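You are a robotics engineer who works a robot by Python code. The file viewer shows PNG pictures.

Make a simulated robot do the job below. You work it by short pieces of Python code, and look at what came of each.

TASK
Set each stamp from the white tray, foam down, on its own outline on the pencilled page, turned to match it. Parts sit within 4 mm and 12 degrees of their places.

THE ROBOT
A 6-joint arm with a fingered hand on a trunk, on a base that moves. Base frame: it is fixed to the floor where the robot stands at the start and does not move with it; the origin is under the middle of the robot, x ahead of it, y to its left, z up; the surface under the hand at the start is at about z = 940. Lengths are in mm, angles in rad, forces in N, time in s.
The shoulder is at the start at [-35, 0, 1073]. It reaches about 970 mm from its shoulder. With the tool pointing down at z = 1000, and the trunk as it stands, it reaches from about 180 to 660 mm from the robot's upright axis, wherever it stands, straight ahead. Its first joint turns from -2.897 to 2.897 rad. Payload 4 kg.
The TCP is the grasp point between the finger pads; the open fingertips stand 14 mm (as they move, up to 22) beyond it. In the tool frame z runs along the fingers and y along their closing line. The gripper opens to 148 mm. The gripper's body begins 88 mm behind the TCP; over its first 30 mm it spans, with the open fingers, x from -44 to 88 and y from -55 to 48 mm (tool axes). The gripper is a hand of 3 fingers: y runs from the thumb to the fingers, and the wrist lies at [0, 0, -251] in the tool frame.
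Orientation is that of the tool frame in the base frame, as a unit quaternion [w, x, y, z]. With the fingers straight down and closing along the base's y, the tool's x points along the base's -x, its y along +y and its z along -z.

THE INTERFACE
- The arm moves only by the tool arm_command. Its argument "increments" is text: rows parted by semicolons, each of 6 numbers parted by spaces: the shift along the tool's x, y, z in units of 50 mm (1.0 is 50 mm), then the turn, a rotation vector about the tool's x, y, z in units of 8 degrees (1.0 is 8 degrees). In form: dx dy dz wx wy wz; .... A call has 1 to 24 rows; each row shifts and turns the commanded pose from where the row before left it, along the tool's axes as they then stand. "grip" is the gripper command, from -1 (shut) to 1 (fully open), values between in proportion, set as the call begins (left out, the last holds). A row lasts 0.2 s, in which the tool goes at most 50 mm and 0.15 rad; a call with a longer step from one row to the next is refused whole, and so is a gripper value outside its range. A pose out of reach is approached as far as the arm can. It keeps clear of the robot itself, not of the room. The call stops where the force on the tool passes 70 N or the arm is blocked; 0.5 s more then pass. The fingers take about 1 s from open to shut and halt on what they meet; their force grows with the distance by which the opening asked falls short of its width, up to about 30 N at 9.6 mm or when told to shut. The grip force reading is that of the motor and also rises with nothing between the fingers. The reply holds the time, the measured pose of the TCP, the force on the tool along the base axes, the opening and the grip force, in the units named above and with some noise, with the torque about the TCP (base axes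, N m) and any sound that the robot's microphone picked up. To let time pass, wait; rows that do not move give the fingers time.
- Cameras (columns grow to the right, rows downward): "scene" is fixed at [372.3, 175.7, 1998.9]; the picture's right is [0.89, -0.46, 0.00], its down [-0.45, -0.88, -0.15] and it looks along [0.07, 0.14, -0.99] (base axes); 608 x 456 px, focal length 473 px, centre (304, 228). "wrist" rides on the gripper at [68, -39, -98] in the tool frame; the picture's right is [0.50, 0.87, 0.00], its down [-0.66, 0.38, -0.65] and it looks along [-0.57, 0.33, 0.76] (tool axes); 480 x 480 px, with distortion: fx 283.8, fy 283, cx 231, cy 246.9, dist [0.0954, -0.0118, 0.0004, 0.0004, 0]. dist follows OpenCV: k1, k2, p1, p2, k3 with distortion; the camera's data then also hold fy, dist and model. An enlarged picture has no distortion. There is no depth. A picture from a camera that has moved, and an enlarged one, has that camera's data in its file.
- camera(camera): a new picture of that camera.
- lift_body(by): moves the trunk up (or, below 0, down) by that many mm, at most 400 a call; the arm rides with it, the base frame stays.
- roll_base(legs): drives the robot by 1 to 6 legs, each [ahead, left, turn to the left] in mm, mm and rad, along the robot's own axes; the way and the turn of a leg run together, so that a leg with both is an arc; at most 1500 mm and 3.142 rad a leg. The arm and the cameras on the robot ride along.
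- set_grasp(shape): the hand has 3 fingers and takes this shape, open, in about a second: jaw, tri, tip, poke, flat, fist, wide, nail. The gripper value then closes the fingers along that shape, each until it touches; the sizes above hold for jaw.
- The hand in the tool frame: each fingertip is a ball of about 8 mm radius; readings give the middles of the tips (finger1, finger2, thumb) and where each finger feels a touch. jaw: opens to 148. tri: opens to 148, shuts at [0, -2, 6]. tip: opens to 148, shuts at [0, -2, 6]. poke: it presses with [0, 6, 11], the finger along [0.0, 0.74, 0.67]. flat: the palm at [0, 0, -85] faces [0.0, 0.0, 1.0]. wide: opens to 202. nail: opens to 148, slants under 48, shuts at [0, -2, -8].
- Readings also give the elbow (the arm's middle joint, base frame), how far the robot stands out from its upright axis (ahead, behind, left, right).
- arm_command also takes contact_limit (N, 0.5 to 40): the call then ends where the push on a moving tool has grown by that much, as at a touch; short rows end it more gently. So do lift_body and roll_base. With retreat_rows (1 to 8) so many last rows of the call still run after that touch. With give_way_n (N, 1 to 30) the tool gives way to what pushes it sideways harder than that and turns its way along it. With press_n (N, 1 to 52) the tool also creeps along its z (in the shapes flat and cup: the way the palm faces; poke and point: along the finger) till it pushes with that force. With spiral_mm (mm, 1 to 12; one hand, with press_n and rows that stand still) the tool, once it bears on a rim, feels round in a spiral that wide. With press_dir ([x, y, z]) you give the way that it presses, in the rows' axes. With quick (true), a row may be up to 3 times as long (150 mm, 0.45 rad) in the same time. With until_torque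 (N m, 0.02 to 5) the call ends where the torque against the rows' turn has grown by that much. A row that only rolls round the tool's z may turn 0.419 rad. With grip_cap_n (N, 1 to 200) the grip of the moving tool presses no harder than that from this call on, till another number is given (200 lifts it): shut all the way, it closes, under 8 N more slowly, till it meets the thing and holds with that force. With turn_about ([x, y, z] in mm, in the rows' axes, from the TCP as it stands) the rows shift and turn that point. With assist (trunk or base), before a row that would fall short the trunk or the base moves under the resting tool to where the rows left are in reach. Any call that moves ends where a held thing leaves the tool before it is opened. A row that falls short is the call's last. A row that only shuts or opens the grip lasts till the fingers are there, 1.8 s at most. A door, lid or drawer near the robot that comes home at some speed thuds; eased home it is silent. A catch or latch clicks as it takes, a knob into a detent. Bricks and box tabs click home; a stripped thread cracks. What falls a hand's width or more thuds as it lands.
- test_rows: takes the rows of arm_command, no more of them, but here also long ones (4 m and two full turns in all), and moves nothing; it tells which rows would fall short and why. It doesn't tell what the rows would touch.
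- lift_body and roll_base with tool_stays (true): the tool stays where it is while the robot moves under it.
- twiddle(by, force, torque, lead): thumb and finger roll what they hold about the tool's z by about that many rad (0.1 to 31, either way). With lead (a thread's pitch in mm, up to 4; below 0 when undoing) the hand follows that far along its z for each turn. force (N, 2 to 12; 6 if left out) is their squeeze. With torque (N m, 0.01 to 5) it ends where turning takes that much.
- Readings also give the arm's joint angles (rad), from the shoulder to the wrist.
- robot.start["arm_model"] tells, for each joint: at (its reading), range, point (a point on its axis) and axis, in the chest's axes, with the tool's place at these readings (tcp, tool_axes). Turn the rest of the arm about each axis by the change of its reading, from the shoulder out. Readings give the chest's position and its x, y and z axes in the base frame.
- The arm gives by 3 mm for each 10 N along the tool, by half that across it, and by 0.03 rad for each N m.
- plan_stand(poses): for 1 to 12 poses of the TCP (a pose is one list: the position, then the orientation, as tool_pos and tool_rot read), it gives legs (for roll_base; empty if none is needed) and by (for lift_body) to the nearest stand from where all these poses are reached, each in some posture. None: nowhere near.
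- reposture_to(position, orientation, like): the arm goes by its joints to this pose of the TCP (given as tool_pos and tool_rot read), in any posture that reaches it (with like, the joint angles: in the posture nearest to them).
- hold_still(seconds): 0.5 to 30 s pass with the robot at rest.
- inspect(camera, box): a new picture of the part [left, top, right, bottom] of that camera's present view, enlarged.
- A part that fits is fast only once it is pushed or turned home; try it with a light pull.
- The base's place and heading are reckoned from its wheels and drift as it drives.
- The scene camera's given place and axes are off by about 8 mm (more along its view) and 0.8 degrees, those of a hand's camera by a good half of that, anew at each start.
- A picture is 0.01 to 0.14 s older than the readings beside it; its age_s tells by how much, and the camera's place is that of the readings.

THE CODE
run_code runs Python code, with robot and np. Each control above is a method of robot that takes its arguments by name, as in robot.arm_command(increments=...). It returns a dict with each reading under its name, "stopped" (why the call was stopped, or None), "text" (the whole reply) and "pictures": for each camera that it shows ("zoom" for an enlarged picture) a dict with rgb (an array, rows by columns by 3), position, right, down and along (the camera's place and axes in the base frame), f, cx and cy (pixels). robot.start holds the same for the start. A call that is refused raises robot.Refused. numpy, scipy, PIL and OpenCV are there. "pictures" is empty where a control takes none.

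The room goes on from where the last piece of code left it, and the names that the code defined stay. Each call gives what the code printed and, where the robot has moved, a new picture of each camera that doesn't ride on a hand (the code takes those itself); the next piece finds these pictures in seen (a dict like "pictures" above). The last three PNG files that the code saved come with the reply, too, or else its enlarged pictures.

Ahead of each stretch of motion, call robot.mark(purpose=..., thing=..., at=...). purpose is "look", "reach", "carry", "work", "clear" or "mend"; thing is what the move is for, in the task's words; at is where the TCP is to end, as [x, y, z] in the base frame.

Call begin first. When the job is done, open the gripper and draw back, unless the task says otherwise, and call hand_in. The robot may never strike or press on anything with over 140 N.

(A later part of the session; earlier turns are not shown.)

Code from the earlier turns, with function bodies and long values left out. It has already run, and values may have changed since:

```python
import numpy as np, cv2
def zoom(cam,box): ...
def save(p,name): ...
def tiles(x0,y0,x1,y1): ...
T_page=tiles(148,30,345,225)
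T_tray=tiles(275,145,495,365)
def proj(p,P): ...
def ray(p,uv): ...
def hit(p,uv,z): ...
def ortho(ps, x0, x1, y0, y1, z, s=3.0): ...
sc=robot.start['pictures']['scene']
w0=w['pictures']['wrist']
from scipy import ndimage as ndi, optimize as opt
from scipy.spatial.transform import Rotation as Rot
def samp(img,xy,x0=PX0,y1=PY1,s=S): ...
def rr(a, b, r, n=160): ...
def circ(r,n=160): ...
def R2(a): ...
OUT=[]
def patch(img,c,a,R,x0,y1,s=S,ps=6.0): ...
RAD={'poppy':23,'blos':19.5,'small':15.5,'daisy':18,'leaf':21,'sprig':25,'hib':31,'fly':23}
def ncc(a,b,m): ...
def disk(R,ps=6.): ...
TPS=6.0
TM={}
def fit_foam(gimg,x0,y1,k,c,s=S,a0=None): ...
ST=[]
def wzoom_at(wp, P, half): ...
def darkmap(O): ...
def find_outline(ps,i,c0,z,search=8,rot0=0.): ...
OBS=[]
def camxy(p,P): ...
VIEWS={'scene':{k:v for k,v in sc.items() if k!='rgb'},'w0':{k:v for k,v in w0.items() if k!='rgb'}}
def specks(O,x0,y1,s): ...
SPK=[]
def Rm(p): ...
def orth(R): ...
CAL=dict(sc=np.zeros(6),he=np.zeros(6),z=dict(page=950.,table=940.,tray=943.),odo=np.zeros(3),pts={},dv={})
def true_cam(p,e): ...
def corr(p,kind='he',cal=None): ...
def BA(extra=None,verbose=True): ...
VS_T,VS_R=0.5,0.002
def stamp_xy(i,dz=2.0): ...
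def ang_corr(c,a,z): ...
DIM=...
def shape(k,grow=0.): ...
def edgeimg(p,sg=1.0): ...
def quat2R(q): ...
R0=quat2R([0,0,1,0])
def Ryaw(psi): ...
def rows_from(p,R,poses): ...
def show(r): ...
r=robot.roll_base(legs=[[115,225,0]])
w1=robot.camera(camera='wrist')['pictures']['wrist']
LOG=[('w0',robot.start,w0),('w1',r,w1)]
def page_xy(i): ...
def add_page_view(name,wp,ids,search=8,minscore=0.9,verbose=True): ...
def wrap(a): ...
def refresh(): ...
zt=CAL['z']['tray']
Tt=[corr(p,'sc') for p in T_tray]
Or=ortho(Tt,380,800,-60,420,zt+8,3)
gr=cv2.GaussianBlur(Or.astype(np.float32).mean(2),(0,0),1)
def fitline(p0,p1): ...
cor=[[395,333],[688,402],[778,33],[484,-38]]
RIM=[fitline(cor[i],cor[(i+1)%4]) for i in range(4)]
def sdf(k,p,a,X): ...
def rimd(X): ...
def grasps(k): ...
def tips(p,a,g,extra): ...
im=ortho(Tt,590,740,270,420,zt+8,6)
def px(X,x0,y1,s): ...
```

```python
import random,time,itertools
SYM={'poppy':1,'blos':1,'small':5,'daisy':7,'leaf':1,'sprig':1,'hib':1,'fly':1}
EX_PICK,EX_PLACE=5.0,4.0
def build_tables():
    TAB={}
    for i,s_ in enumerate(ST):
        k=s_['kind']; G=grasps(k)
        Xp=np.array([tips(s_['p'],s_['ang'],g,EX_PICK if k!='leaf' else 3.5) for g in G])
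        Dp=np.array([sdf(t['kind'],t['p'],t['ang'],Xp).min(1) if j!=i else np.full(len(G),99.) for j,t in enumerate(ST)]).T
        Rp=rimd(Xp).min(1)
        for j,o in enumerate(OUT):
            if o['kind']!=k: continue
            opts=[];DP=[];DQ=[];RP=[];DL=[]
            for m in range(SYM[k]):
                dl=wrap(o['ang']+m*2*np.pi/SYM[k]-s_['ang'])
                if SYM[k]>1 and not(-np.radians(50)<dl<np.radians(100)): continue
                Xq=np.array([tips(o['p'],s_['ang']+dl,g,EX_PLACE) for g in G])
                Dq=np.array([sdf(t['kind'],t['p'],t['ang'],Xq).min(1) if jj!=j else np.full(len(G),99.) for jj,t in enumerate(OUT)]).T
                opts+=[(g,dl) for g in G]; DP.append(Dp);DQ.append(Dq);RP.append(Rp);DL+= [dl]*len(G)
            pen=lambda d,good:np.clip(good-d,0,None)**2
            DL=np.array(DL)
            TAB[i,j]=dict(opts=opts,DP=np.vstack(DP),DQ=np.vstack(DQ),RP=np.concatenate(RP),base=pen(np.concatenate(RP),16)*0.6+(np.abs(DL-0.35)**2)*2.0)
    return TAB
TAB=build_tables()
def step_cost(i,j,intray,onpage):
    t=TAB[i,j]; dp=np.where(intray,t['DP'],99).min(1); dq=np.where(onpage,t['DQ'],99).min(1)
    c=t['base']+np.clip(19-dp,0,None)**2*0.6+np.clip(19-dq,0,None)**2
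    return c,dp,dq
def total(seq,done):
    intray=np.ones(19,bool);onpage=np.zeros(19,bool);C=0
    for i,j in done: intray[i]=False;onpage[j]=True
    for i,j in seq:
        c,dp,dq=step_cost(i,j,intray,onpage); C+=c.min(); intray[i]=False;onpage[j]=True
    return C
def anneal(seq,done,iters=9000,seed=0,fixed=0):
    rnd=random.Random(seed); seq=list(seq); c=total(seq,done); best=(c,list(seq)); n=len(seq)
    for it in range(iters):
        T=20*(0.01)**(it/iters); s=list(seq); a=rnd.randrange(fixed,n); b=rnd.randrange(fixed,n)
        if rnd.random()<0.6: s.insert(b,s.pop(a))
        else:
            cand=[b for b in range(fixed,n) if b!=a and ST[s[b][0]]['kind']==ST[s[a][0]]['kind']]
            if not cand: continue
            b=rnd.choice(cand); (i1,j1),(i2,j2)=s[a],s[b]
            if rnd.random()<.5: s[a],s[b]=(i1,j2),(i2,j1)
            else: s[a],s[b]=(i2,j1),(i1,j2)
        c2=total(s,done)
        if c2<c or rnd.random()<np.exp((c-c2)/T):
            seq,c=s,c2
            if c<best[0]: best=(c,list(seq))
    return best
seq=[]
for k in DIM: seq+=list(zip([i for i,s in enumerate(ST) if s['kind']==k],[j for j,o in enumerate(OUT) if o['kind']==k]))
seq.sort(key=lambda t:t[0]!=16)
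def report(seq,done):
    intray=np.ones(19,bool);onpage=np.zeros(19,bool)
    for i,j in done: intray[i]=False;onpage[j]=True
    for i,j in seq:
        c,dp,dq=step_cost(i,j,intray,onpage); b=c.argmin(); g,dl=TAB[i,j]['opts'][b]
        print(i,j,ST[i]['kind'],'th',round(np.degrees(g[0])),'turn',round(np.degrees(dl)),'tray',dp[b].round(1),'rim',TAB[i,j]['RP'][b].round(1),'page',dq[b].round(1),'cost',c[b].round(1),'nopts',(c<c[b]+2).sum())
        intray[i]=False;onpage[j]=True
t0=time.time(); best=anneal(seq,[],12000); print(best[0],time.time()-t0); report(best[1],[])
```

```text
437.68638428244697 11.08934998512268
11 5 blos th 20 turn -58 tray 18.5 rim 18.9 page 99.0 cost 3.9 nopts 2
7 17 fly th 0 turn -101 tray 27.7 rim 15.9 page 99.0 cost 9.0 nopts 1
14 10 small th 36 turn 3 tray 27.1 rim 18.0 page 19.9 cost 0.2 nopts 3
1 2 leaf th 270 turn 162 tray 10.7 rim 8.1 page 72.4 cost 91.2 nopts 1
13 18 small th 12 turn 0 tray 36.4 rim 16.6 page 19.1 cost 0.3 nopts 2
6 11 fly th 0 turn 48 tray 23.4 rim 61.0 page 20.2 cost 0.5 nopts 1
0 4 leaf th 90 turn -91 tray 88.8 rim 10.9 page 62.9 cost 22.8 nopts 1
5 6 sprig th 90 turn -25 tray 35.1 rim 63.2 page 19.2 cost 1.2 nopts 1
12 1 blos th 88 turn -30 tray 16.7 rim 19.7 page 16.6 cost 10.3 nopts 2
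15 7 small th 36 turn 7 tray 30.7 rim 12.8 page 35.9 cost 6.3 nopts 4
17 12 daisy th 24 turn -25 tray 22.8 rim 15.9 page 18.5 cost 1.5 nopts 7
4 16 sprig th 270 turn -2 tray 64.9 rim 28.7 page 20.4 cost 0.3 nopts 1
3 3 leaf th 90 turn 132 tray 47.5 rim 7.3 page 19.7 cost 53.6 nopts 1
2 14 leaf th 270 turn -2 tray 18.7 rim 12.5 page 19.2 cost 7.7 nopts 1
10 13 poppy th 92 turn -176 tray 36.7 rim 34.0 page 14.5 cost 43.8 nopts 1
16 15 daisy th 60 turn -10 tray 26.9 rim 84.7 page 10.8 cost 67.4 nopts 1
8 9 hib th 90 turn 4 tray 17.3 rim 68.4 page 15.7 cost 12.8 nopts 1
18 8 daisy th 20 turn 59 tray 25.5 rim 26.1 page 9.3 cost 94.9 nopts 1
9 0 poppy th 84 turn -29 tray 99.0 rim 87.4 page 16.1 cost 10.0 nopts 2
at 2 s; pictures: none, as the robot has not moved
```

```python
import os, functools
print(os.cpu_count())
def prep():
    global NP_,NQ_,CACHE
    CACHE={}; NP_={};NQ_={}
    for key,t in TAB.items():
        NP_[key]=sum(1<<n for n in range(19) if t['DP'][:,n].min()<19); NQ_[key]=sum(1<<n for n in range(19) if t['DQ'][:,n].min()<19)
def total(seq,done):
    tr=(1<<19)-1;pg=0;C=0
    for i,j in done: tr&=~(1<<i);pg|=1<<j
    for i,j in seq:
        key=(i,j,tr&NP_[i,j],pg&NQ_[i,j]); v=CACHE.get(key)
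        if v is None:
            v=CACHE[key]=float(step_cost(i,j,np.array([tr>>n&1 for n in range(19)],bool),np.array([pg>>n&1 for n in range(19)],bool))[0].min())
        C+=v; tr&=~(1<<i);pg|=1<<j
    return C
prep()
t0=time.time(); res=[]
for first in [(16,8),(16,15),(16,12)]:
    rest=[(i,j) for i,j in seq if ST[i]['kind']!='daisy']+list(zip([17,18],[j for j in (8,12,15) if j!=first[1]]))
    for sd in range(3):
        b=anneal(rest,[first],60000,sd); res.append((b[0]+total([first],[]),[first]+b[1])); print(first,round(res[-1][0],1))
res.sort(key=lambda t:t[0]); PLAN=res[0][1]; report(PLAN,[]); print(time.time()-t0)
```

```text
2
(16, 8) 447.4
(16, 8) 447.4
(16, 8) 447.4
(16, 15) 448.1
(16, 15) 462.6
(16, 15) 448.1
(16, 12) 446.5
(16, 12) 446.5
(16, 12) 446.5
16 12 daisy th 0 turn 17 tray 20.2 rim 96.9 page 99.0 cost 0.0 nopts 66
11 5 blos th 20 turn -58 tray 18.5 rim 18.9 page 99.0 cost 3.9 nopts 2
13 10 small th 12 turn -29 tray 45.8 rim 16.6 page 19.9 cost 1.5 nopts 3
1 2 leaf th 270 turn 162 tray 10.7 rim 8.1 page 72.4 cost 91.2 nopts 1
6 11 fly th 0 turn 48 tray 23.4 rim 61.0 page 20.2 cost 0.5 nopts 1
14 7 small th 20 turn -38 tray 19.1 rim 21.3 page 20.1 cost 2.0 nopts 2
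4 16 sprig th 270 turn -2 tray 78.4 rim 28.7 page 30.4 cost 0.3 nopts 1
5 6 sprig th 90 turn -25 tray 35.1 rim 63.2 page 19.2 cost 1.2 nopts 1
7 17 fly th 0 turn -101 tray 50.3 rim 15.9 page 19.2 cost 9.0 nopts 1
3 3 leaf th 90 turn 132 tray 47.5 rim 7.3 page 19.7 cost 53.6 nopts 1
12 1 blos th 88 turn -30 tray 16.7 rim 19.7 page 16.6 cost 10.3 nopts 2
15 18 small th 36 turn 75 tray 30.7 rim 12.8 page 19.1 cost 8.1 nopts 2
2 14 leaf th 270 turn -2 tray 18.7 rim 12.5 page 19.2 cost 7.7 nopts 1
10 13 poppy th 92 turn -176 tray 36.7 rim 34.0 page 14.5 cost 43.8 nopts 1
18 15 daisy th 44 turn 82 tray 28.2 rim 24.7 page 10.6 cost 72.9 nopts 1
9 0 poppy th 84 turn -29 tray 44.2 rim 87.4 page 16.1 cost 10.0 nopts 2
8 9 hib th 90 turn 4 tray 99.0 rim 68.4 page 15.7 cost 11.2 nopts 1
17 8 daisy th 36 turn 27 tray 99.0 rim 17.8 page 9.2 cost 96.5 nopts 1
0 4 leaf th 90 turn -91 tray 99.0 rim 10.9 page 22.7 cost 22.8 nopts 1
11.951751708984375
at 2 s; pictures: none, as the robot has not moved
```

```python
def pen(d): return np.clip(18-d,0,None)**2*0.15+np.clip(14-d,0,None)**3*1.5
def step_cost(i,j,intray,onpage):
    t=TAB[i,j]; dp=np.where(intray,t['DP'],99).min(1); dq=np.where(onpage,t['DQ'],99).min(1)
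    return t['base']+pen(dp)+pen(dq),dp,dq
EX_PLACE=3.5
TAB=build_tables(); prep()
def anneal(seq,done,iters=9000,seed=0,fixed=0,T0=100):
    rnd=random.Random(seed); seq=list(seq); c=total(seq,done); best=(c,list(seq)); n=len(seq)
    for it in range(iters):
        T=T0*(0.05/T0)**(it/iters); s=list(seq); a=rnd.randrange(fixed,n); b=rnd.randrange(fixed,n)
        if rnd.random()<0.7: s.insert(b,s.pop(a))
        else:
            cand=[b for b in range(fixed,n) if b!=a and ST[s[b][0]]['kind']==ST[s[a][0]]['kind']]
            if not cand: continue
            b=rnd.choice(cand); (i1,j1),(i2,j2)=s[a],s[b]
            if rnd.random()<.5: s[a],s[b]=(i1,j2),(i2,j1)
            else: s[a],s[b]=(i2,j1),(i1,j2)
        c2=total(s,done)
        if c2<c or rnd.random()<np.exp((c-c2)/T):
            seq,c=s,c2
            if c<best[0]: best=(c,list(seq))
    return best
res=[]
for first in [(16,8),(16,15),(16,12)]:
    rest=[(i,j) for i,j in seq if ST[i]['kind']!='daisy']+list(zip([17,18],[j for j in (8,12,15) if j!=first[1]]))
    for sd in range(3):
        b=anneal(rest,[first],100000,sd); res.append((b[0]+total([first],[]),[first]+b[1])); print(first,round(res[-1][0],1))
res.sort(key=lambda t:t[0]); PLAN=res[0][1]; report(PLAN,[])
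def drawplan(seq,done):
    im=ortho([corr(p,'sc') for p in T_page],280,620,440,760,CAL['z']['page'],3.5)
    intray=np.ones(19,bool);onpage=np.zeros(19,bool)
    for i,j in done: intray[i]=False;onpage[j]=True
    for n,(i,j) in enumerate(seq):
        c,dp,dq=step_cost(i,j,intray,onpage); b=c.argmin(); g,dl=TAB[i,j]['opts'][b]; col=[int(v) for v in np.random.RandomState(n).randint(0,220,3)]
        C=px(OUT[j]['p'][None],280,760,3.5)[0]
        for X in px(tips(OUT[j]['p'],ST[i]['ang']+dl,g,EX_PLACE),280,760,3.5):
            cv2.circle(im,tuple(int(v) for v in X),28,col,2); cv2.line(im,tuple(int(v) for v in X),tuple(int(v) for v in C),col,2)
        cv2.putText(im,'%d:o%d'%(n,j),tuple(int(v) for v in C),0,.8,(200,0,0),2)
        intray[i]=False;onpage[j]=True
    save(im,'plan.png')
drawplan(PLAN,[])
```

```text
(16, 8) 371.1
(16, 8) 371.1
(16, 8) 371.1
(16, 15) 371.7
(16, 15) 371.7
(16, 15) 371.7
(16, 12) 413.4
(16, 12) 410.3
(16, 12) 411.7
16 8 daisy th 0 turn 18 tray 20.2 rim 96.9 page 99.0 cost 0.0 nopts 78
11 5 blos th 20 turn -58 tray 18.5 rim 18.9 page 99.0 cost 3.7 nopts 5
14 10 small th 36 turn 3 tray 27.1 rim 18.0 page 19.9 cost 0.2 nopts 5
13 7 small th 100 turn 3 tray 57.7 rim 15.2 page 15.7 cost 1.4 nopts 6
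6 11 fly th 0 turn 48 tray 23.4 rim 61.0 page 20.3 cost 0.5 nopts 1
17 12 daisy th 36 turn -25 tray 25.1 rim 17.8 page 12.4 cost 12.6 nopts 1
1 2 leaf th 270 turn 162 tray 10.7 rim 8.1 page 72.8 cost 113.6 nopts 1
5 6 sprig th 90 turn -25 tray 41.7 rim 63.2 page 19.6 cost 1.2 nopts 1
12 1 blos th 88 turn -30 tray 16.7 rim 19.7 page 16.6 cost 2.1 nopts 3
15 18 small th 36 turn 3 tray 30.7 rim 12.8 page 67.7 cost 6.4 nopts 4
10 0 poppy th 84 turn -141 tray 36.0 rim 38.2 page 16.1 cost 16.3 nopts 2
18 15 daisy th 60 turn 31 tray 20.0 rim 26.8 page 18.5 cost 0.1 nopts 11
2 14 leaf th 270 turn -2 tray 18.7 rim 12.5 page 15.2 cost 8.9 nopts 1
8 9 hib th 180 turn 4 tray 23.1 rim 61.4 page 18.8 cost 0.1 nopts 1
7 17 fly th 0 turn -101 tray 50.3 rim 15.9 page 12.8 cost 15.8 nopts 1
3 3 leaf th 90 turn 132 tray 99.0 rim 7.3 page 15.1 cost 54.9 nopts 1
4 16 sprig th 270 turn -2 tray 99.0 rim 28.7 page 20.6 cost 0.3 nopts 1
0 4 leaf th 90 turn -91 tray 99.0 rim 10.9 page 23.2 cost 22.8 nopts 1
9 13 poppy th 84 turn -64 tray 99.0 rim 87.4 page 10.0 cost 110.3 nopts 1
at 2 s; pictures: plan.png
```

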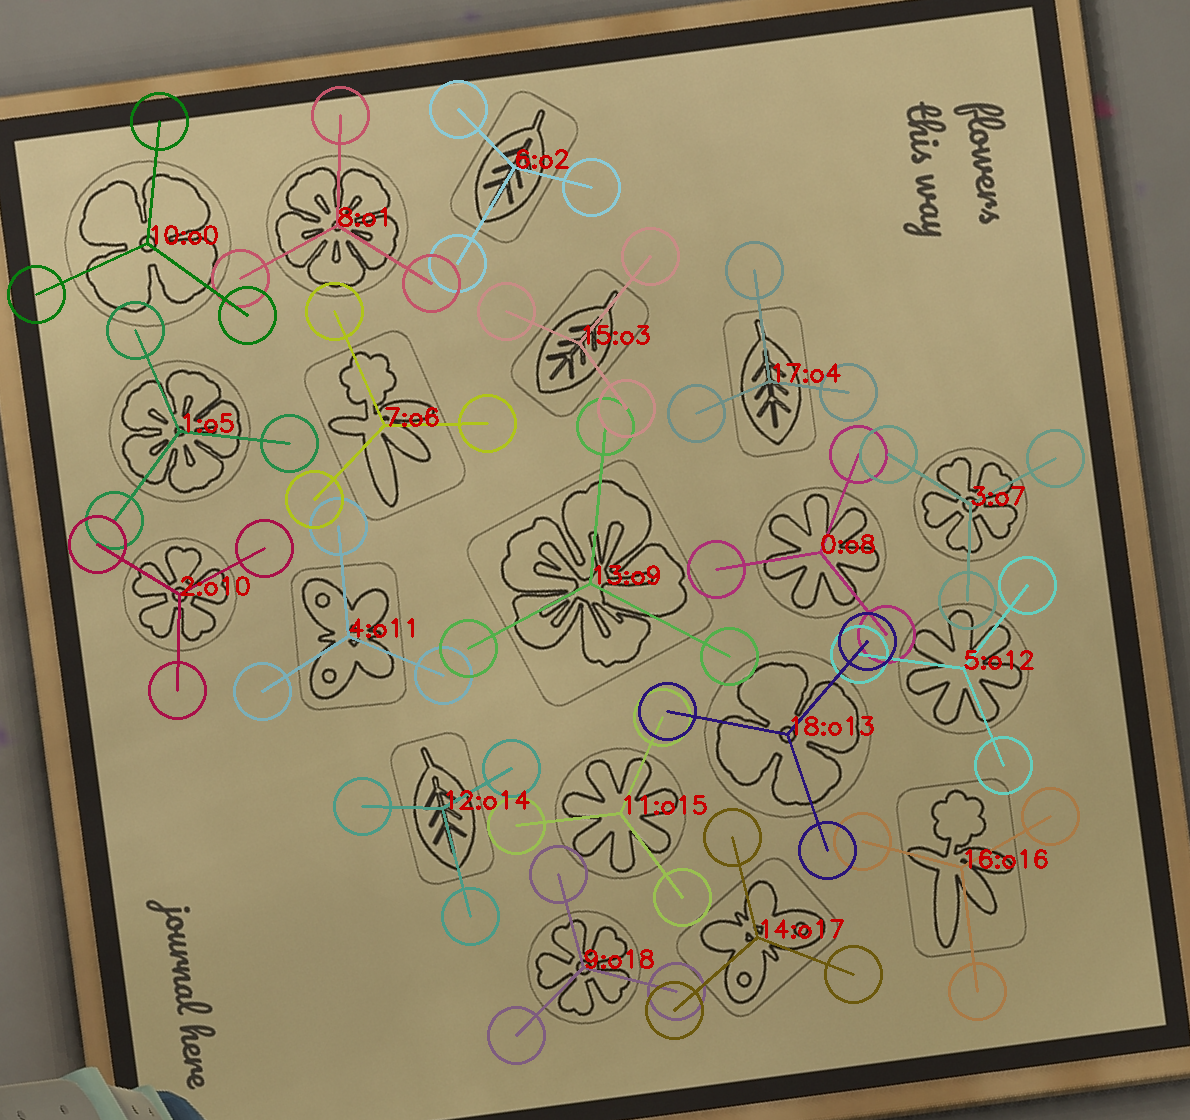

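```python
MT=np.array([68,-39,-98.]); 
al=np.array([-0.5664,0.3246,0.7575]); 
# given mount, from the start view (tool axes there are R0)
MR=R0.T@orth(Rm(w0)); print(MR.T.round(4)); print((quat2R(r['tool_rot']).T@orth(Rm(w1))).T.round(4)) if 'tool_rot' in r else None
def tool_from_cam(wp):
    R=orth(Rm(wp))@MR.T; return wp['position']-R@MT,R
def draw_ball(im,p,C,rad,col):
    d=C-p['position']; D=np.linalg.norm(d); d=d/D; u=np.cross(d,[0.3,0.2,1]);u/=np.linalg.norm(u);v=np.cross(d,u)
    t=np.linspace(0,2*np.pi,70)[:,None]; P=C-d*rad*rad/D+rad*np.sqrt(1-(rad/D)**2)*(np.cos(t)*u+np.sin(t)*v)
    for q_ in proj(p,P): cv2.circle(im,(int(q_[0]),int(q_[1])),1,col,-1)
def tipviews(wp,ft,half=22):
    tp,tR=tool_from_cam(wp); ims=[]
    for f_ in ft:
        C=tp+tR@np.array(f_); z=corr(wzoom_at(corr(wp),C,half)); im=np.clip(z['rgb']*1.6,0,255).astype(np.uint8)
        draw_ball(im,z,C,8,(255,0,0)); draw_ball(im,z,C,10,(255,255,0)); ims.append(im)
    return np.hstack(ims)
r1=LOG[1][1]
save(tipviews(w1,r1['fingertips']),'a.png')
```

```text
[[ 0.4995  0.8663  0.0022]
 [-0.6555  0.3796 -0.6528]
 [-0.5664  0.3247  0.7575]]
[[ 0.4997  0.8662 -0.0001]
 [-0.6557  0.3782 -0.6535]
 [-0.566   0.3266  0.757 ]]
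at 2 s; pictures: a.png
```

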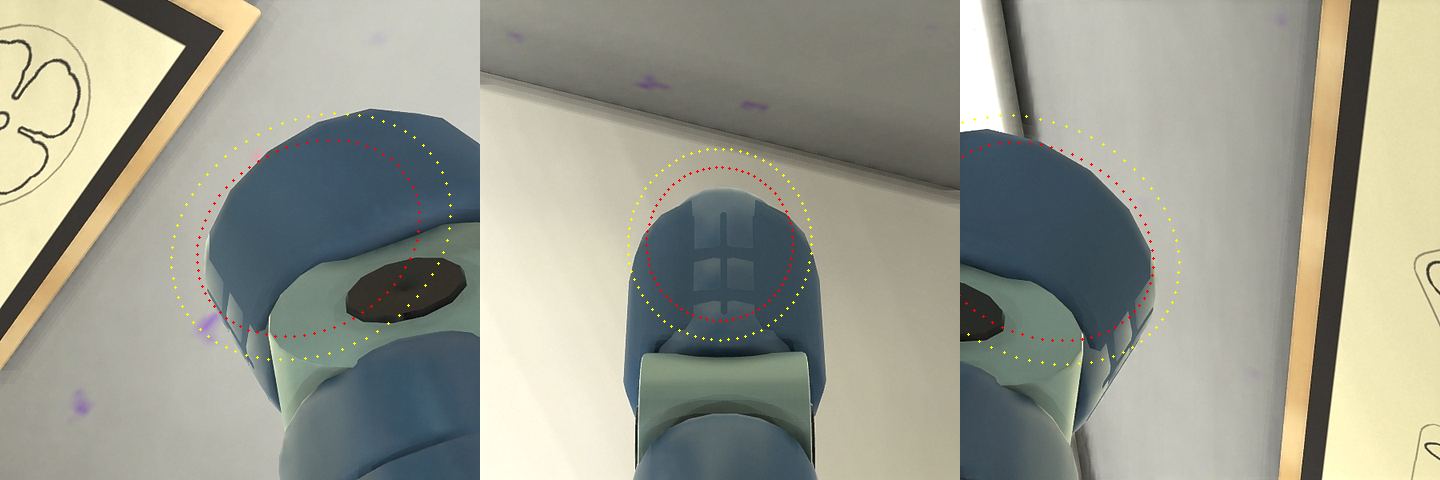

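```python
def ss(t): t=np.clip(t,0,1); return t*t*(3-2*t)
def trap(t,r=0.3):
    # smooth progress with cosine ramps of fraction r at both ends
    tt=np.linspace(0,1,401); v=np.minimum(1,np.minimum(tt,1-tt)/r); v=np.sin(v*np.pi/2); s=np.cumsum(v); s=(s-s[0])/(s[-1]-s[0]); return np.interp(t,tt,s)
CMD=dict(p=np.array([378.6,561.0,1203.2]),psi=0.0)
tp,tR=tool_from_cam(w1); CMD['p']=tp.copy(); CMD['p'][2]=1203.2; print(tp,Rot.from_matrix(tR@R0.T).as_rotvec())
def go(poses,**kw):
    global last
    inc=rows_from(CMD['p'],Ryaw(CMD['psi']),[(p,Ryaw(a)) for p,a in poses])
    last=robot.arm_command(increments=inc,**kw)
    if last['stopped'] is None: CMD['p']=np.array(poses[-1][0],float); CMD['psi']=poses[-1][1]
    else:
        print('STOPPED',last['stopped']); CMD['p']=np.array(last['tool_pos'],float)
    return last
def check(poses):
    r=robot.test_rows(increments=rows_from(CMD['p'],Ryaw(CMD['psi']),[(p,Ryaw(a)) for p,a in poses])); return r['text'].split('\n')[0]
def ok_rows(poses,vmax=46):
    P=np.array([CMD['p']]+[p for p,a in poses]); A=np.array([CMD['psi']]+[a for p,a in poses])
    return np.linalg.norm(np.diff(P,axis=0),axis=1).max()<=vmax and np.abs(np.diff(A)).max()<=0.148
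def line(p1,psi1,nmin=3,vmax=46):
    p0,a0=CMD['p'],CMD['psi']; p1=np.array(p1,float)
    for n in range(nmin,25):
        s=trap(np.arange(1,n+1)/n); poses=[(p0+(p1-p0)*u,a0+(psi1-a0)*u) for u in s]
        if ok_rows(poses,vmax): return poses
    raise Exception('too long')
def gripval(rho): return float(2*(rho-8)/74-1)
def wview(name):
    wp=robot.camera(camera='wrist')['pictures']['wrist']; LOG.append((name,last,wp)); tp,tR=tool_from_cam(wp)
    print(name,'cam-tool minus cmd',(tp-CMD['p']).round(2),Rot.from_matrix(tR@Ryaw(CMD['psi']).T).as_rotvec().round(4),'reading minus cmd',(np.array(last['tool_pos'])-CMD['p']).round(1))
    return wp
s_=ST[16]
for psi in range(-100,-19,10):
    X=tips(s_['p'],0,(np.radians(270+psi),0,26.5),7.5); print(psi,min(sdf(t['kind'],t['p'],t['ang'],X).min() for j,t in enumerate(ST) if j!=16).round(1),end='; ')
```

```text
[ 378.12459566  561.92302667 1204.28646839] [ 0.00041205  0.000435   -0.00172552]
-100 18.3; -90 23.5; -80 29.3; -70 32.1; -60 27.7; -50 22.9; -40 19.5; -30 18.2; -20 16.7;
at 2 s; pictures: none, as the robot has not moved
```

```python
zt=CAL['z']['tray']; psi=np.radians(-70); tgt=np.r_[ST[16]['p'],zt+18+40]
poses=line(tgt,psi,nmin=10,vmax=44); print(len(poses),check(poses))
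robot.mark(purpose='reach',thing='daisy stamp',at=[float(tgt[0]),float(tgt[1]),float(zt+18)])
go(poses,grip=gripval(34)); print(last['text'])
w2=wview('w2'); save(w2,'w.png'); save(tipviews(w2,last['fingertips']),'a.png')
```

```text
12 every row is in reach
time_s: 5.3
tool_pos: [551.8, 251.4, 1005.5]
tool_rot: [0.002, 0.573, 0.819, 0.002]
ft_force: [-0.7, -0.2, -0.3]
ft_torque: [-0.03, 0.05, 0.02]
width: 50.3
grasp_force: 0.1
shape: jaw
fingertips: [[29.1, 17.4, 6.0], [-29.0, 17.3, 6.6], [0.0, -33.5, 5.8]]
joint angles: [-0.047, 0.173, 0.0, 1.805, -0.007, 0.99, -0.302]
elbow: [239.4, 235.5, 1410.6]
joints allow a turn about the tool's z of: [3.316, -2.618]
trunk travel left (down, up): [-225.0, 92.0]
robot x, y, heading: [116.0, 231.5, 0.001]
stands out: [498.0, 302.0, 353.0, 260.0]
chest position: [48.6, 231.8, 1077.9]
chest axes: [[0.9857, -0.002, -0.1686], [0.002, 1.0, 0.0], [0.1686, -0.0003, 0.9857]]
w2 cam-tool minus cmd [-1.83 -1.39  4.5 ] [ 0.0033 -0.0075  0.0015] reading minus cmd [-1.6 -1.3  1.9]
at 5 s; pictures: scene, w.png, a.png
```

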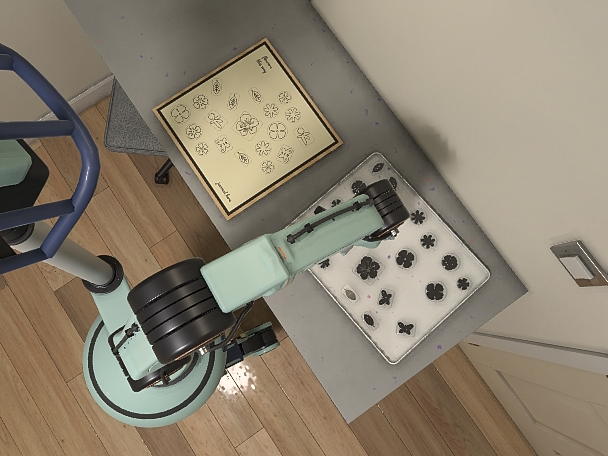

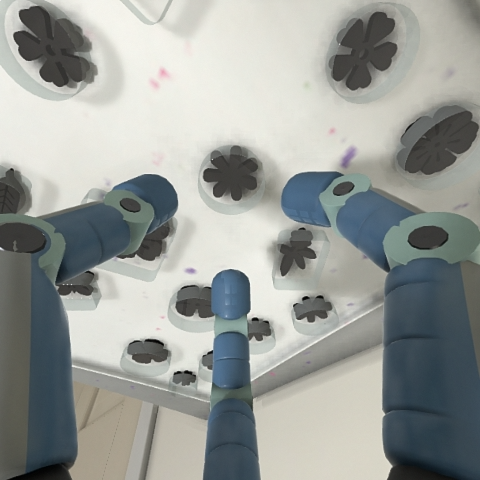

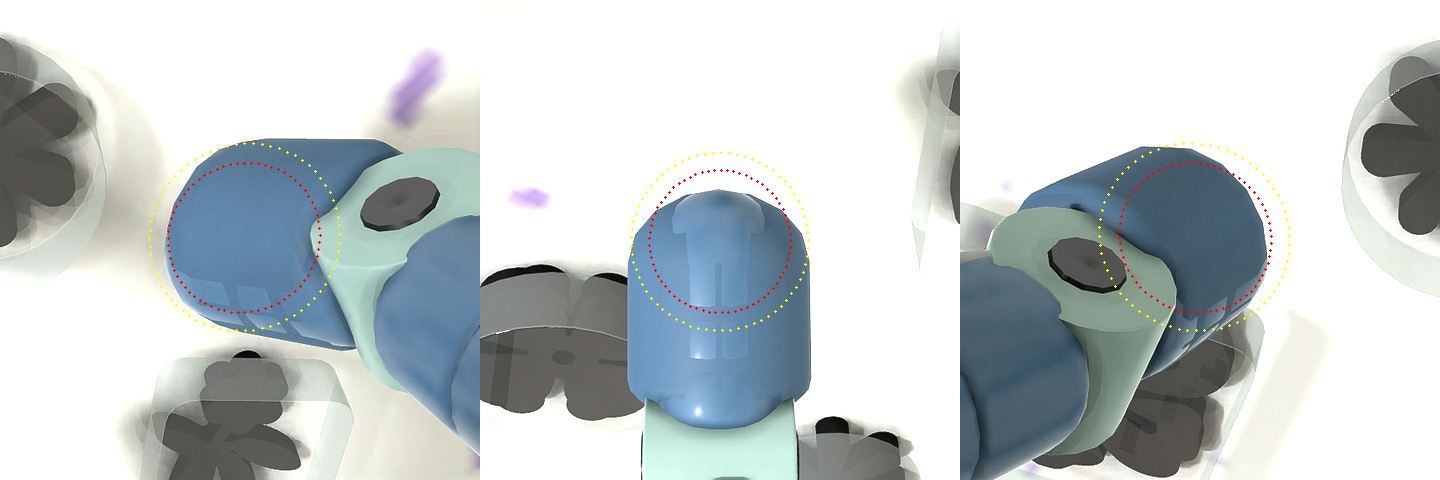

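```python
def tool_ray(wp,uv):
    c=corr(wp); tp,tR=tool_from_cam(wp); return tR.T@(c['position']-tp),tR.T@ray(c,np.array(uv,float))
def in_finger_plane(wp,uv,ang,d):
    o,v=tool_ray(wp,uv); u=np.array([np.cos(ang),np.sin(ang),0]); n=np.array([-u[1],u[0],0]); sg=np.sign(o@n)
    t=(sg*d-o@n)/(v@n); P=o+t*v; return np.array([P@u,P[2]])
for d in (8,9,10):
    print(d,[in_finger_plane(w2,uv,np.radians(a),d).round(1).tolist() for uv,a in [((343.5,189),30),((428,237.5),30),((130,205),270),((24,237),270)]],
       'open',[in_finger_plane(w1,uv,np.radians(a),d).round(1).tolist() for uv,a in [((462,147),30)]])
# side view of finger 1 and thumb, unwarped into their own planes
def finger_side(wp,ang,d=0):
    tp,tR=tool_from_cam(wp); u=np.array([np.cos(ang),np.sin(ang),0])
    zs=[corr(wzoom_at(corr(wp),tp+tR@(u*r_+[0,0,z_]),25)) for r_,z_ in ((35,0),(55,-20))]
    Rr,Z=np.meshgrid(np.arange(10,90,.125),np.arange(-45,25,.125)); P=tp+(Rr[...,None]*u+Z[...,None]*np.array([0,0,1.]))@tR.T
    out=np.zeros(Rr.shape+(3,),np.uint8)
    for p in zs:
        uv=proj(p,P).astype(np.float32); im=cv2.remap(p['rgb'],uv[...,0]-.5,uv[...,1]-.5,cv2.INTER_LINEAR); m=im.sum(2)>0; out[m]=im[m]
    out[::80]=255;out[:,::80]=255
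    return out
save(np.hstack([finger_side(w2,np.radians(30)),finger_side(w2,np.radians(270))]),'a.png')
sr=[zoom('scene',[335,180,436,256])]; save(sr[0],'b.png')
```

```text
8 [[48.0, -12.5], [57.5, -44.2], [42.1, -17.2], [58.7, -44.3]] open [[77.6, -17.5]]
9 [[47.8, -14.0], [57.2, -45.1], [42.0, -18.5], [58.4, -45.2]] open [[77.0, -18.9]]
10 [[47.7, -15.4], [56.9, -46.0], [42.0, -19.8], [58.0, -46.1]] open [[76.4, -20.2]]
at 5 s; pictures: a.png, b.png
```

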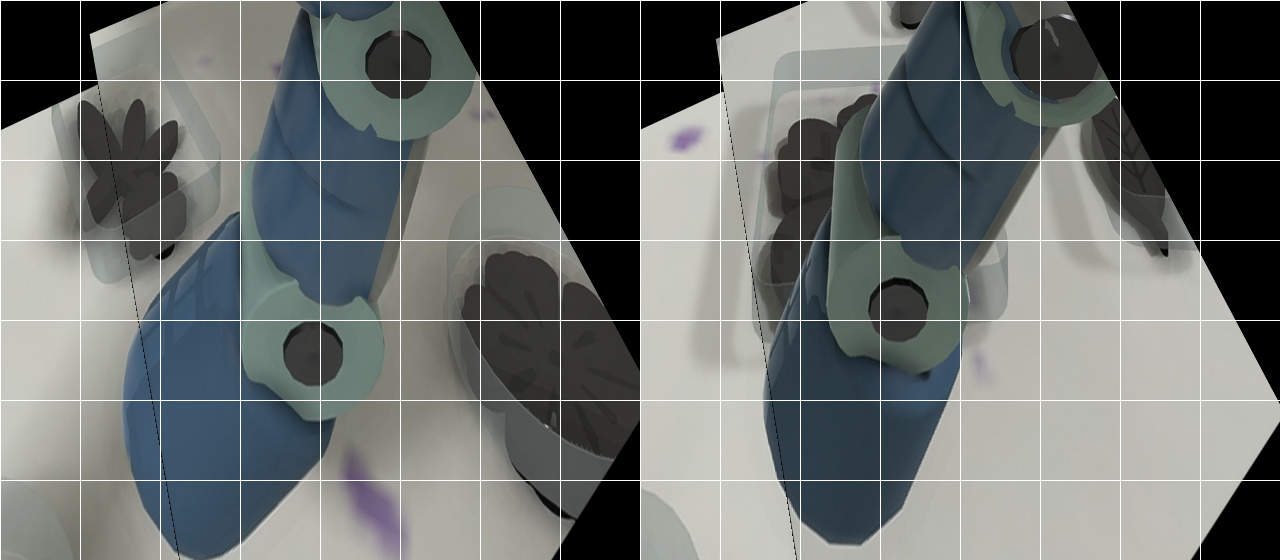

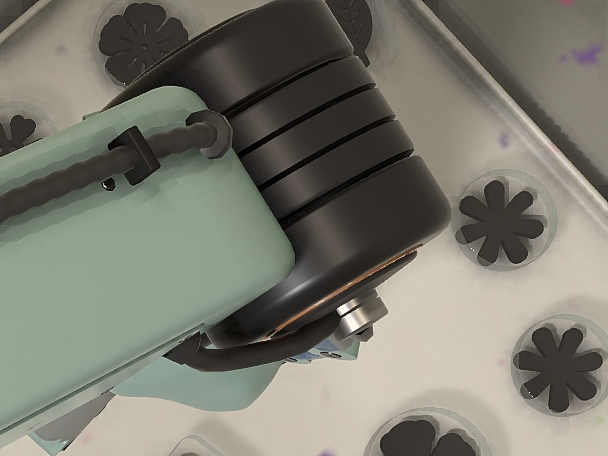

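```python
FOAM=5.3; TOP=17.3
for k in TM:
    m=TM[k]['mask']>0.5; TM[k]['sd']=((ndi.distance_transform_edt(m)-ndi.distance_transform_edt(~m))/TPS).astype(np.float32)
    TM[k]['sd']=cv2.GaussianBlur(TM[k]['sd'],(0,0),1.0); TM[k]['n']=(m.shape[0]-1)/2
def finger_mask(rgb):
    F=cv2.GaussianBlur(rgb.astype(np.float32),(0,0),1.5)+4
    m=(F[...,2]>1.22*F[...,0])|((F[...,1]>1.1*F[...,0])&(F[...,1]>1.04*F[...,2]))
    m=ndi.binary_opening(m,iterations=3); m=ndi.binary_fill_holes(ndi.binary_closing(np.pad(m,8,mode='edge'),iterations=4))[8:-8,8:-8]
    return ndi.binary_dilation(m,iterations=5)
def fit_stamp(p,k,c,a,zb,freez=False,fingers=True,step=2,draw=False,tilt=False,thr=None):
    # p: corrected, undistorted picture; returns x,y,angle,(z) of a stamp whose foam bottom is at zb
    g=p['rgb'].astype(np.float32).mean(2); g=cv2.morphologyEx(g,cv2.MORPH_CLOSE,np.ones((3,3),np.uint8))
    H,W=g.shape; V,U=np.mgrid[0:H:step,0:W:step]; uv=np.stack([U+.5,V+.5],-1); d=ray(p,uv); d=d[...,:2]/d[...,2:]
    base=p['position'][:2]+d*(zb-p['position'][2]); t=TM[k]
    def sil(x,B,D):
        out=None; dz=x[3] if len(x)>3 else 0.; Q=R2(x[2])
        for h in np.linspace(0,FOAM,5):
            q=(B+D*(h+dz)-x[:2])@Q
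            v=ndi.map_coordinates(t['sd'],[t['n']-q[...,1]*TPS,t['n']+q[...,0]*TPS],order=1,mode='nearest'); out=v if out is None else np.maximum(out,v)
        return out
    x=np.r_[c,a]; s0=sil(x,base,d); ok=np.ones_like(s0,bool)
    if fingers: ok&=~finger_mask(p['rgb'])[::step,::step]
    gs=g[::step,::step]; near=(s0>-6)&ok
    lo=np.percentile(gs[near],12); hi=np.percentile(gs[near],80); th=lo+(hi-lo)*(thr or 0.5)
    I=np.clip(0.5+(th-gs)/(0.3*(hi-lo)),0,1); pxmm=np.linalg.norm(base[len(base)//2,1]-base[len(base)//2,0])
    for it,(bl,band) in enumerate([(2.0,7),(0.8,3),(0.3,1.5)]):
        if it==2 and freez: x=np.r_[x,0.]
        Ib=cv2.GaussianBlur(I,(0,0),max(bl/pxmm*0.7,0.3)); s0=sil(x,base,d); m=ok&(s0>-band)&(s0<band+1)
        B,D,T=base[m],d[m],Ib[m]
        f=lambda x:0.5*(1+np.tanh(sil(x,B,D)/bl))-T
        r=opt.least_squares(lambda y:f(x+y),np.zeros(len(x)),x_scale=[1,1,.05,1][:len(x)],loss='soft_l1',f_scale=0.3,jac='2-point',diff_step=None,max_nfev=15,
            **{}) if False else opt.least_squares(lambda y:f(x+(y-1)*np.array([1,1,.05,1])[:len(x)]),np.ones(len(x)),diff_step=0.03,loss='soft_l1',f_scale=0.3,max_nfev=15)
        x=x+(r.x-1)*np.array([1,1,.05,1])[:len(x)]
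    q=float(np.abs(f(x)).mean())
    if draw:
        im=p['rgb'].copy(); s1=cv2.resize(sil(x,base,d).astype(np.float32),(W,H)); cn,_=cv2.findContours((s1>0).astype(np.uint8),cv2.RETR_LIST,cv2.CHAIN_APPROX_NONE)
        cv2.drawContours(im,cn,-1,(255,0,0),1); dz=x[3] if len(x)>3 else 0
        P=shape(k)@R2(x[2]).T+x[:2]
        for q_ in proj(p,np.c_[P,np.full(len(P),zb+dz+TOP)])[::2]: cv2.circle(im,(int(q_[0]),int(q_[1])),1,(0,0,255),-1)
        return x,q,im
    return x,q
# refit all stamps in the scene with the 3D foam model
zt=CAL['z']['tray']
def scene_patch(ps,P,half=38):
    # a virtual pinhole picture around P, built from the stored enlarged tiles
    f=2836.6; uv=proj(sc,P); n=int(half*f/1060); q=dict(sc); q.update(f=f,cx=n-(uv[0]-sc['cx'])*f/sc['f'],cy=n-(uv[1]-sc['cy'])*f/sc['f'])
    acc=np.zeros((2*n,2*n,3));ws=np.zeros((2*n,2*n)); V,U=np.mgrid[0:2*n,0:2*n]
    for p in ps:
        u=((U+.5-q['cx'])/f*p['f']+p['cx']).astype(np.float32); v=((V+.5-q['cy'])/f*p['f']+p['cy']).astype(np.float32); h,w_=p['rgb'].shape[:2]
        wt=np.clip(np.minimum(np.minimum(u,w_-1-u),np.minimum(v,h-1-v)),0,20)
        if wt.max()>0: acc+=cv2.remap(p['rgb'],u-.5,v-.5,cv2.INTER_CUBIC)*wt[...,None]; ws+=wt
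    q['rgb']=(acc/np.maximum(ws,1e-6)[...,None]).astype(np.uint8); return q
for i,s_ in enumerate(ST):
    p=corr(scene_patch(T_tray,np.r_[s_['c'],945]),'sc')
    x,q=fit_stamp(p,s_['kind'],s_['p'],s_['ang'],zt,fingers=False,step=1,thr=0.4)
    print(i,s_['kind'],(x[:2]-s_['p']).round(2),np.degrees(x[2]-s_['ang']).round(1),round(q,3))
    s_['ray']=camxy(p,np.r_[x[:2],zt+FOAM/2]); s_['a']+=x[2]-s_['ang']
def stamp_xy(i,dz=FOAM/2):
    c=corr(sc,'sc'); d=Rm(c)@np.r_[ST[i]['ray'],1]; return (c['position']+d*(CAL['z']['tray']+FOAM/2-c['position'][2])/d[2])[:2]
refresh()
ims=[]
for i in (16,13,14,11,5):
    s_=ST[i]; p=corr(wzoom_at(corr(w2),np.r_[s_['p'],zt+5],RAD[s_['kind']]+10))
    x,q,im=fit_stamp(p,s_['kind'],s_['p'],s_['ang'],zt,draw=True); ims.append(im)
    print('wrist',i,(x[:2]-s_['p']).round(2),np.degrees(x[2]-s_['ang']).round(1),round(q,3))
save(np.hstack(ims[:4]),'a.png')
```

```text
0 leaf [0.21 0.14] -1.0 0.081
1 leaf [0.25 0.  ] 1.9 0.095
2 leaf [ 0.08 -0.07] -0.4 0.053
3 leaf [ 0.17 -0.06] -0.9 0.079
4 sprig [ 0.04 -0.02] 0.1 0.111
5 sprig [0.28 0.12] -0.1 0.094
6 fly [ 0.22 -0.05] 0.2 0.095
7 fly [ 0.3  -0.09] -0.1 0.099
8 hib [ 0.16 -0.01] 0.1 0.09
9 poppy [ 0.25 -0.01] 0.3 0.101
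10 poppy [ 0.29 -0.04] -0.0 0.124
11 blos [0.1  0.05] 0.2 0.098
12 blos [ 0.23 -0.  ] 0.2 0.089
13 small [0.07 0.09] 0.0 0.107
14 small [-0.14 -0.02] -0.3 0.175
15 small [0.11 0.1 ] 0.1 0.117
16 daisy [0.23 0.07] 0.1 0.118
17 daisy [0.31 0.03] 0.2 0.119
18 daisy [0.31 0.08] -0.1 0.123
wrist 16 [-1.18  0.09] -0.7 0.191
wrist 13 [-1.41  0.8 ] 0.2 0.104
wrist 14 [-1.66  0.01] -0.0 0.147
wrist 11 [-0.71  0.91] 0.1 0.072
wrist 5 [-0.57 -0.18] -0.3 0.131
at 5 s; pictures: a.png
```

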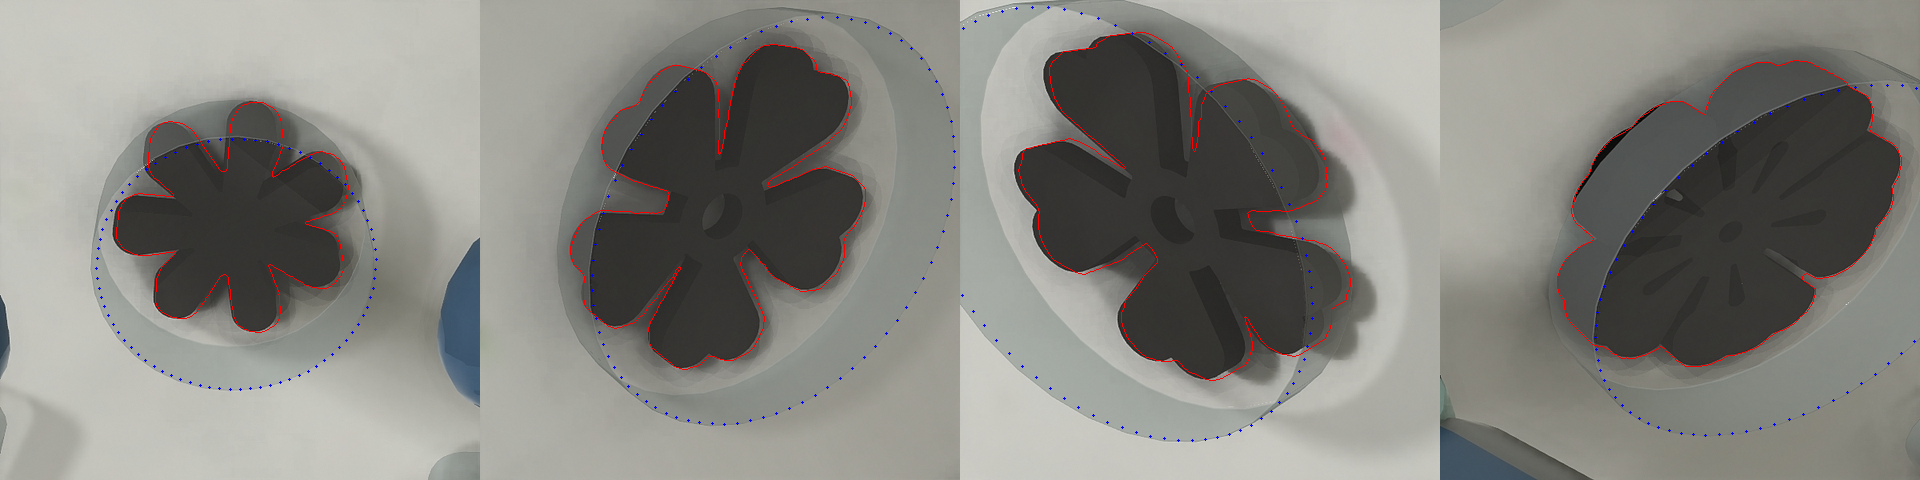

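```python
ZK={'page':(0,0.,0.08),'table':(1,0.,0.3),'tray':(2,0.,0.3),'foam':(2,FOAM/2,0.4)}
def BA(verbose=True):
    pids=list(dict.fromkeys(o[1] for o in OBS)); pi={p:i for i,p in enumerate(pids)}
    vs=[v for v in VIEWS if v!='scene']; vi={v:i for i,v in enumerate(vs)}; zk=['page','table','tray']; nv=6*len(vs)
    P0=np.zeros((len(pids),2))
    for v,pid,xy in OBS[::-1]:
        p=VIEWS[v]; d=Rm(p)@np.r_[xy,1]; P0[pi[pid]]=(p['position']+d*(945-p['position'][2])/d[2])[:2]
    for p in pids:
        if p in CAL['pts']: P0[pi[p]]=CAL['pts'][p]
    x0=np.r_[CAL['sc'],CAL['he'],[CAL['z'][k] for k in zk],CAL['odo'],np.zeros(nv),P0.ravel()]
    G={}
    for v in VIEWS:
        oo=[o for o in OBS if o[0]==v]
        if oo: G[v]=(np.array([pi[o[1]] for o in oo]),np.array([o[2] for o in oo]),np.array([ZK[o[1][0]] for o in oo]),VIEWS[v]['position'],orth(Rm(VIEWS[v])))
    def res(x,parts=False):
        P=x[18+nv:].reshape(-1,2); z=x[12:15]; out={}; Eh=Rot.from_rotvec(x[9:12]).as_matrix()
        for v,(ii,xy,zi,t,R) in G.items():
            if v=='scene': t,R=t+R@x[:3],R@Rot.from_rotvec(x[3:6]).as_matrix()
            else:
                t,R=t+R@x[6:9],R@Eh; dv=x[18+6*vi[v]:24+6*vi[v]]
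                t=t+dv[:3]; R=Rot.from_rotvec(dv[3:]).as_matrix()@R
                if v=='w0':
                    Q=Rot.from_rotvec([0,0,x[17]]).as_matrix(); t=Q@t+[x[15],x[16],0]; R=Q@R
            d=(np.c_[P[ii],z[zi[:,0].astype(int)]+zi[:,1]]-t)@R
            out[v]=((d[:,:2]/d[:,2:]-xy)*d[:,2:]/zi[:,2:])
        if parts: return out
        pri=[x[:3]/12,x[3:6]/0.012,x[6:9]/3.,x[9:12]/0.006,[(z[1]-940)/5],x[15:18]/[10,10,0.02],(x[18:18+nv].reshape(-1,6)/[VS_T,VS_T,VS_T,VS_R,VS_R,VS_R]).ravel()]
        return np.concatenate([o.ravel() for o in out.values()]+pri)
    r=opt.least_squares(res,x0,x_scale='jac',loss='soft_l1',f_scale=2.5)
    x=r.x; sd=np.sqrt(np.diag(np.linalg.inv(r.jac.T@r.jac)))
    CAL.update(sc=x[:6],he=x[6:12],z=dict(zip(zk,x[12:15])),odo=x[15:18],pts={p:x[18+nv:].reshape(-1,2)[pi[p]] for p in pids},dv={v:x[18+6*vi[v]:24+6*vi[v]] for v in vs})
    if verbose:
        print('scene',x[:6].round(4)); print('he',x[6:12].round(4),sd[6:12].round(4),'in tool',(MR@x[6:9]).round(2)); print('z',x[12:15].round(2),sd[12:15].round(2),'pt sd',sd[18+nv:][:2].round(2))
        for v,o in res(x,True).items(): print(v,len(o),'rms',np.sqrt((o**2).mean()).round(2),CAL['dv'].get(v,np.zeros(1)).round(4))
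    refresh()
for i,s_ in enumerate(ST): OBS.append(('scene',('foam',i),s_['ray']))
GONE=set()
def visible(wp,P,marg=30):
    cw=corr(wp)
    if (P-cw['position'])@cw['along']<30: return False
    uv=proj(cw,P); return uv.min()>marg and uv.max()<480-marg
def add_tray_view(name,wp,maxd=260):
    VIEWS[name]={k:v for k,v in wp.items() if k!='rgb'}; cw=corr(wp); zt=CAL['z']['tray']; fm=finger_mask(wp['rgb']); got=[]
    for i,s_ in enumerate(ST):
        P=np.r_[s_['p'],zt+3]
        if i in GONE or not visible(wp,P) or np.linalg.norm(P-cw['position'])>maxd: continue
        uv=proj(cw,np.c_[shape(s_['kind'],-3)@R2(s_['ang']).T+s_['p'],np.full(len(shape(s_['kind'])),zt+3)]).astype(int).clip(0,479)
        if fm[uv[:,1],uv[:,0]].mean()>0.1: continue
        p=corr(wzoom_at(cw,P,RAD[s_['kind']]+10)); x,q=fit_stamp(p,s_['kind'],s_['p'],s_['ang'],zt,thr=0.4)
        if q<0.2 and np.linalg.norm(x[:2]-s_['p'])<4: OBS.append((name,('foam',i),camxy(p,np.r_[x[:2],zt+FOAM/2]))); got.append((i,(x[:2]-s_['p']).round(2).tolist(),round(q,2)))
    for n,(kind,_) in enumerate(SPK):
        P=np.r_[CAL['pts'][(kind,n)],CAL['z'][kind]]
        if not visible(wp,P,15) or np.linalg.norm(P-cw['position'])>maxd+60: continue
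        uv=proj(cw,P).astype(int)
        if fm[max(uv[1]-8,0):uv[1]+8,max(uv[0]-8,0):uv[0]+8].any(): continue
        sp=specks(ortho([cw],P[0]-20,P[0]+20,P[1]-20,P[1]+20,P[2],3),P[0]-20,P[1]+20,3)
        if len(sp):
            d=np.linalg.norm(sp[:,:2]-P[:2],axis=1); j=d.argmin()
            if d[j]<3: OBS.append((name,(kind,n),camxy(cw,np.r_[sp[j,:2],P[2]]))); got.append(('s',(sp[j,:2]-P[:2]).round(2).tolist()))
    print(got)
add_tray_view('w2',w2); BA()
print(ST[16]['p'],tool_from_cam(w2)[0]); save(w2,'w.png')
```

```text
[(5, [-0.51, -0.24], 0.1), (11, [-0.64, 0.92], 0.15), (13, [-1.38, 0.76], 0.1), (14, [-1.69, -0.13], 0.12), (16, [-1.18, 0.0], 0.16), ('s', [-0.78, 0.48]), ('s', [-1.09, 0.46]), ('s', [-1.96, -0.26]), ('s', [-1.96, -0.28]), ('s', [-0.41, -1.39]), ('s', [-0.01, -2.07]), ('s', [0.36, -2.76])]
scene [-1.5701 -0.7904  3.3239  0.0045  0.0071 -0.003 ]
he [ 0.2649 -1.4291  0.3692  0.0039  0.0031  0.0048] [1.3529 1.981  2.1164 0.0016 0.0036 0.004 ] in tool [ 0.86 -0.19  1.21]
z [954.99 944.05 948.01] [2.75 2.77 2.75] pt sd [2.23 1.72]
scene 96 rms 0.13 [0.]
w0 42 rms 0.15 [ 0.0029  0.0006  0.1185  0.0012 -0.0004 -0.    ]
w1 19 rms 0.12 [-0.0132 -0.0222 -0.0464 -0.0007 -0.      0.0002]
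w2 12 rms 0.25 [ 0.0118  0.0183 -0.105   0.001   0.0006 -0.0003]
[550.57058527 254.48620045] [ 551.61009845  251.34635183 1008.08666661]
at 5 s; pictures: w.png
```

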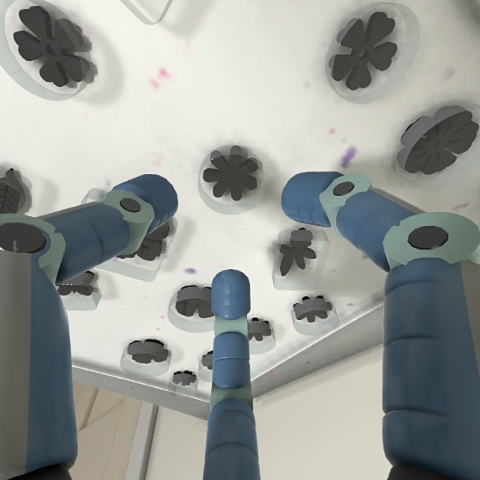

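```python
zt=CAL['z']['tray']; tp,tR=tool_from_cam(w2)
tgt=CMD['p']+(np.r_[ST[16]['p'],zt+18.5]-tp); print(tgt)
def descend(p1,psi1=None,n=5):
    p0,a0=CMD['p'].copy(),CMD['psi']; psi1=a0 if psi1 is None else psi1; t=np.arange(1,n+1)/n; sz=trap(t,0.4); sx=ss(t/0.6)
    return [(np.r_[p0[:2]+(p1[:2]-p0[:2])*u,p0[2]+(p1[2]-p0[2])*v],a0+(psi1-a0)*u) for u,v in zip(sx,sz)]
go(descend(tgt),contact_limit=4); show(last)
w3=wview('w3'); save(wzoom_at(corr(w3),np.r_[ST[16]['p'],zt+8],42),'a.png')
p=corr(wzoom_at(corr(w3),np.r_[ST[16]['p'],zt+5],28)); x,q=fit_stamp(p,'daisy',ST[16]['p'],ST[16]['ang'],zt,thr=0.4); print(x[:2]-ST[16]['p'],q,'tool',tool_from_cam(w3)[0]-np.r_[x[:2],zt])
```

```text
[552.39561889 255.87587142 962.01271122]
{'stopped': None, 'time_s': 7.5, 'tool_pos': [553.8, 254.4, 963.9], 'tool_rot': [0.002, 0.573, 0.819, 0.002], 'ft_force': [-0.6, -0.2, 0.1], 'width': 50.5, 'grasp_force': 0.0, 'fingertips': [[29.1, 17.4, 6.0], [-29.0, 17.3, 6.6], [0.0, -33.5, 5.8]]}
w3 cam-tool minus cmd [-0.4  -1.84  1.27] [ 0.0009 -0.0071  0.0018] reading minus cmd [ 1.4 -1.5  1.9]
[-2.75981338  1.61028393] 0.1640893816947937 tool [ 4.18198657 -2.06057119 15.27331269]
at 7 s; pictures: scene, a.png
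```

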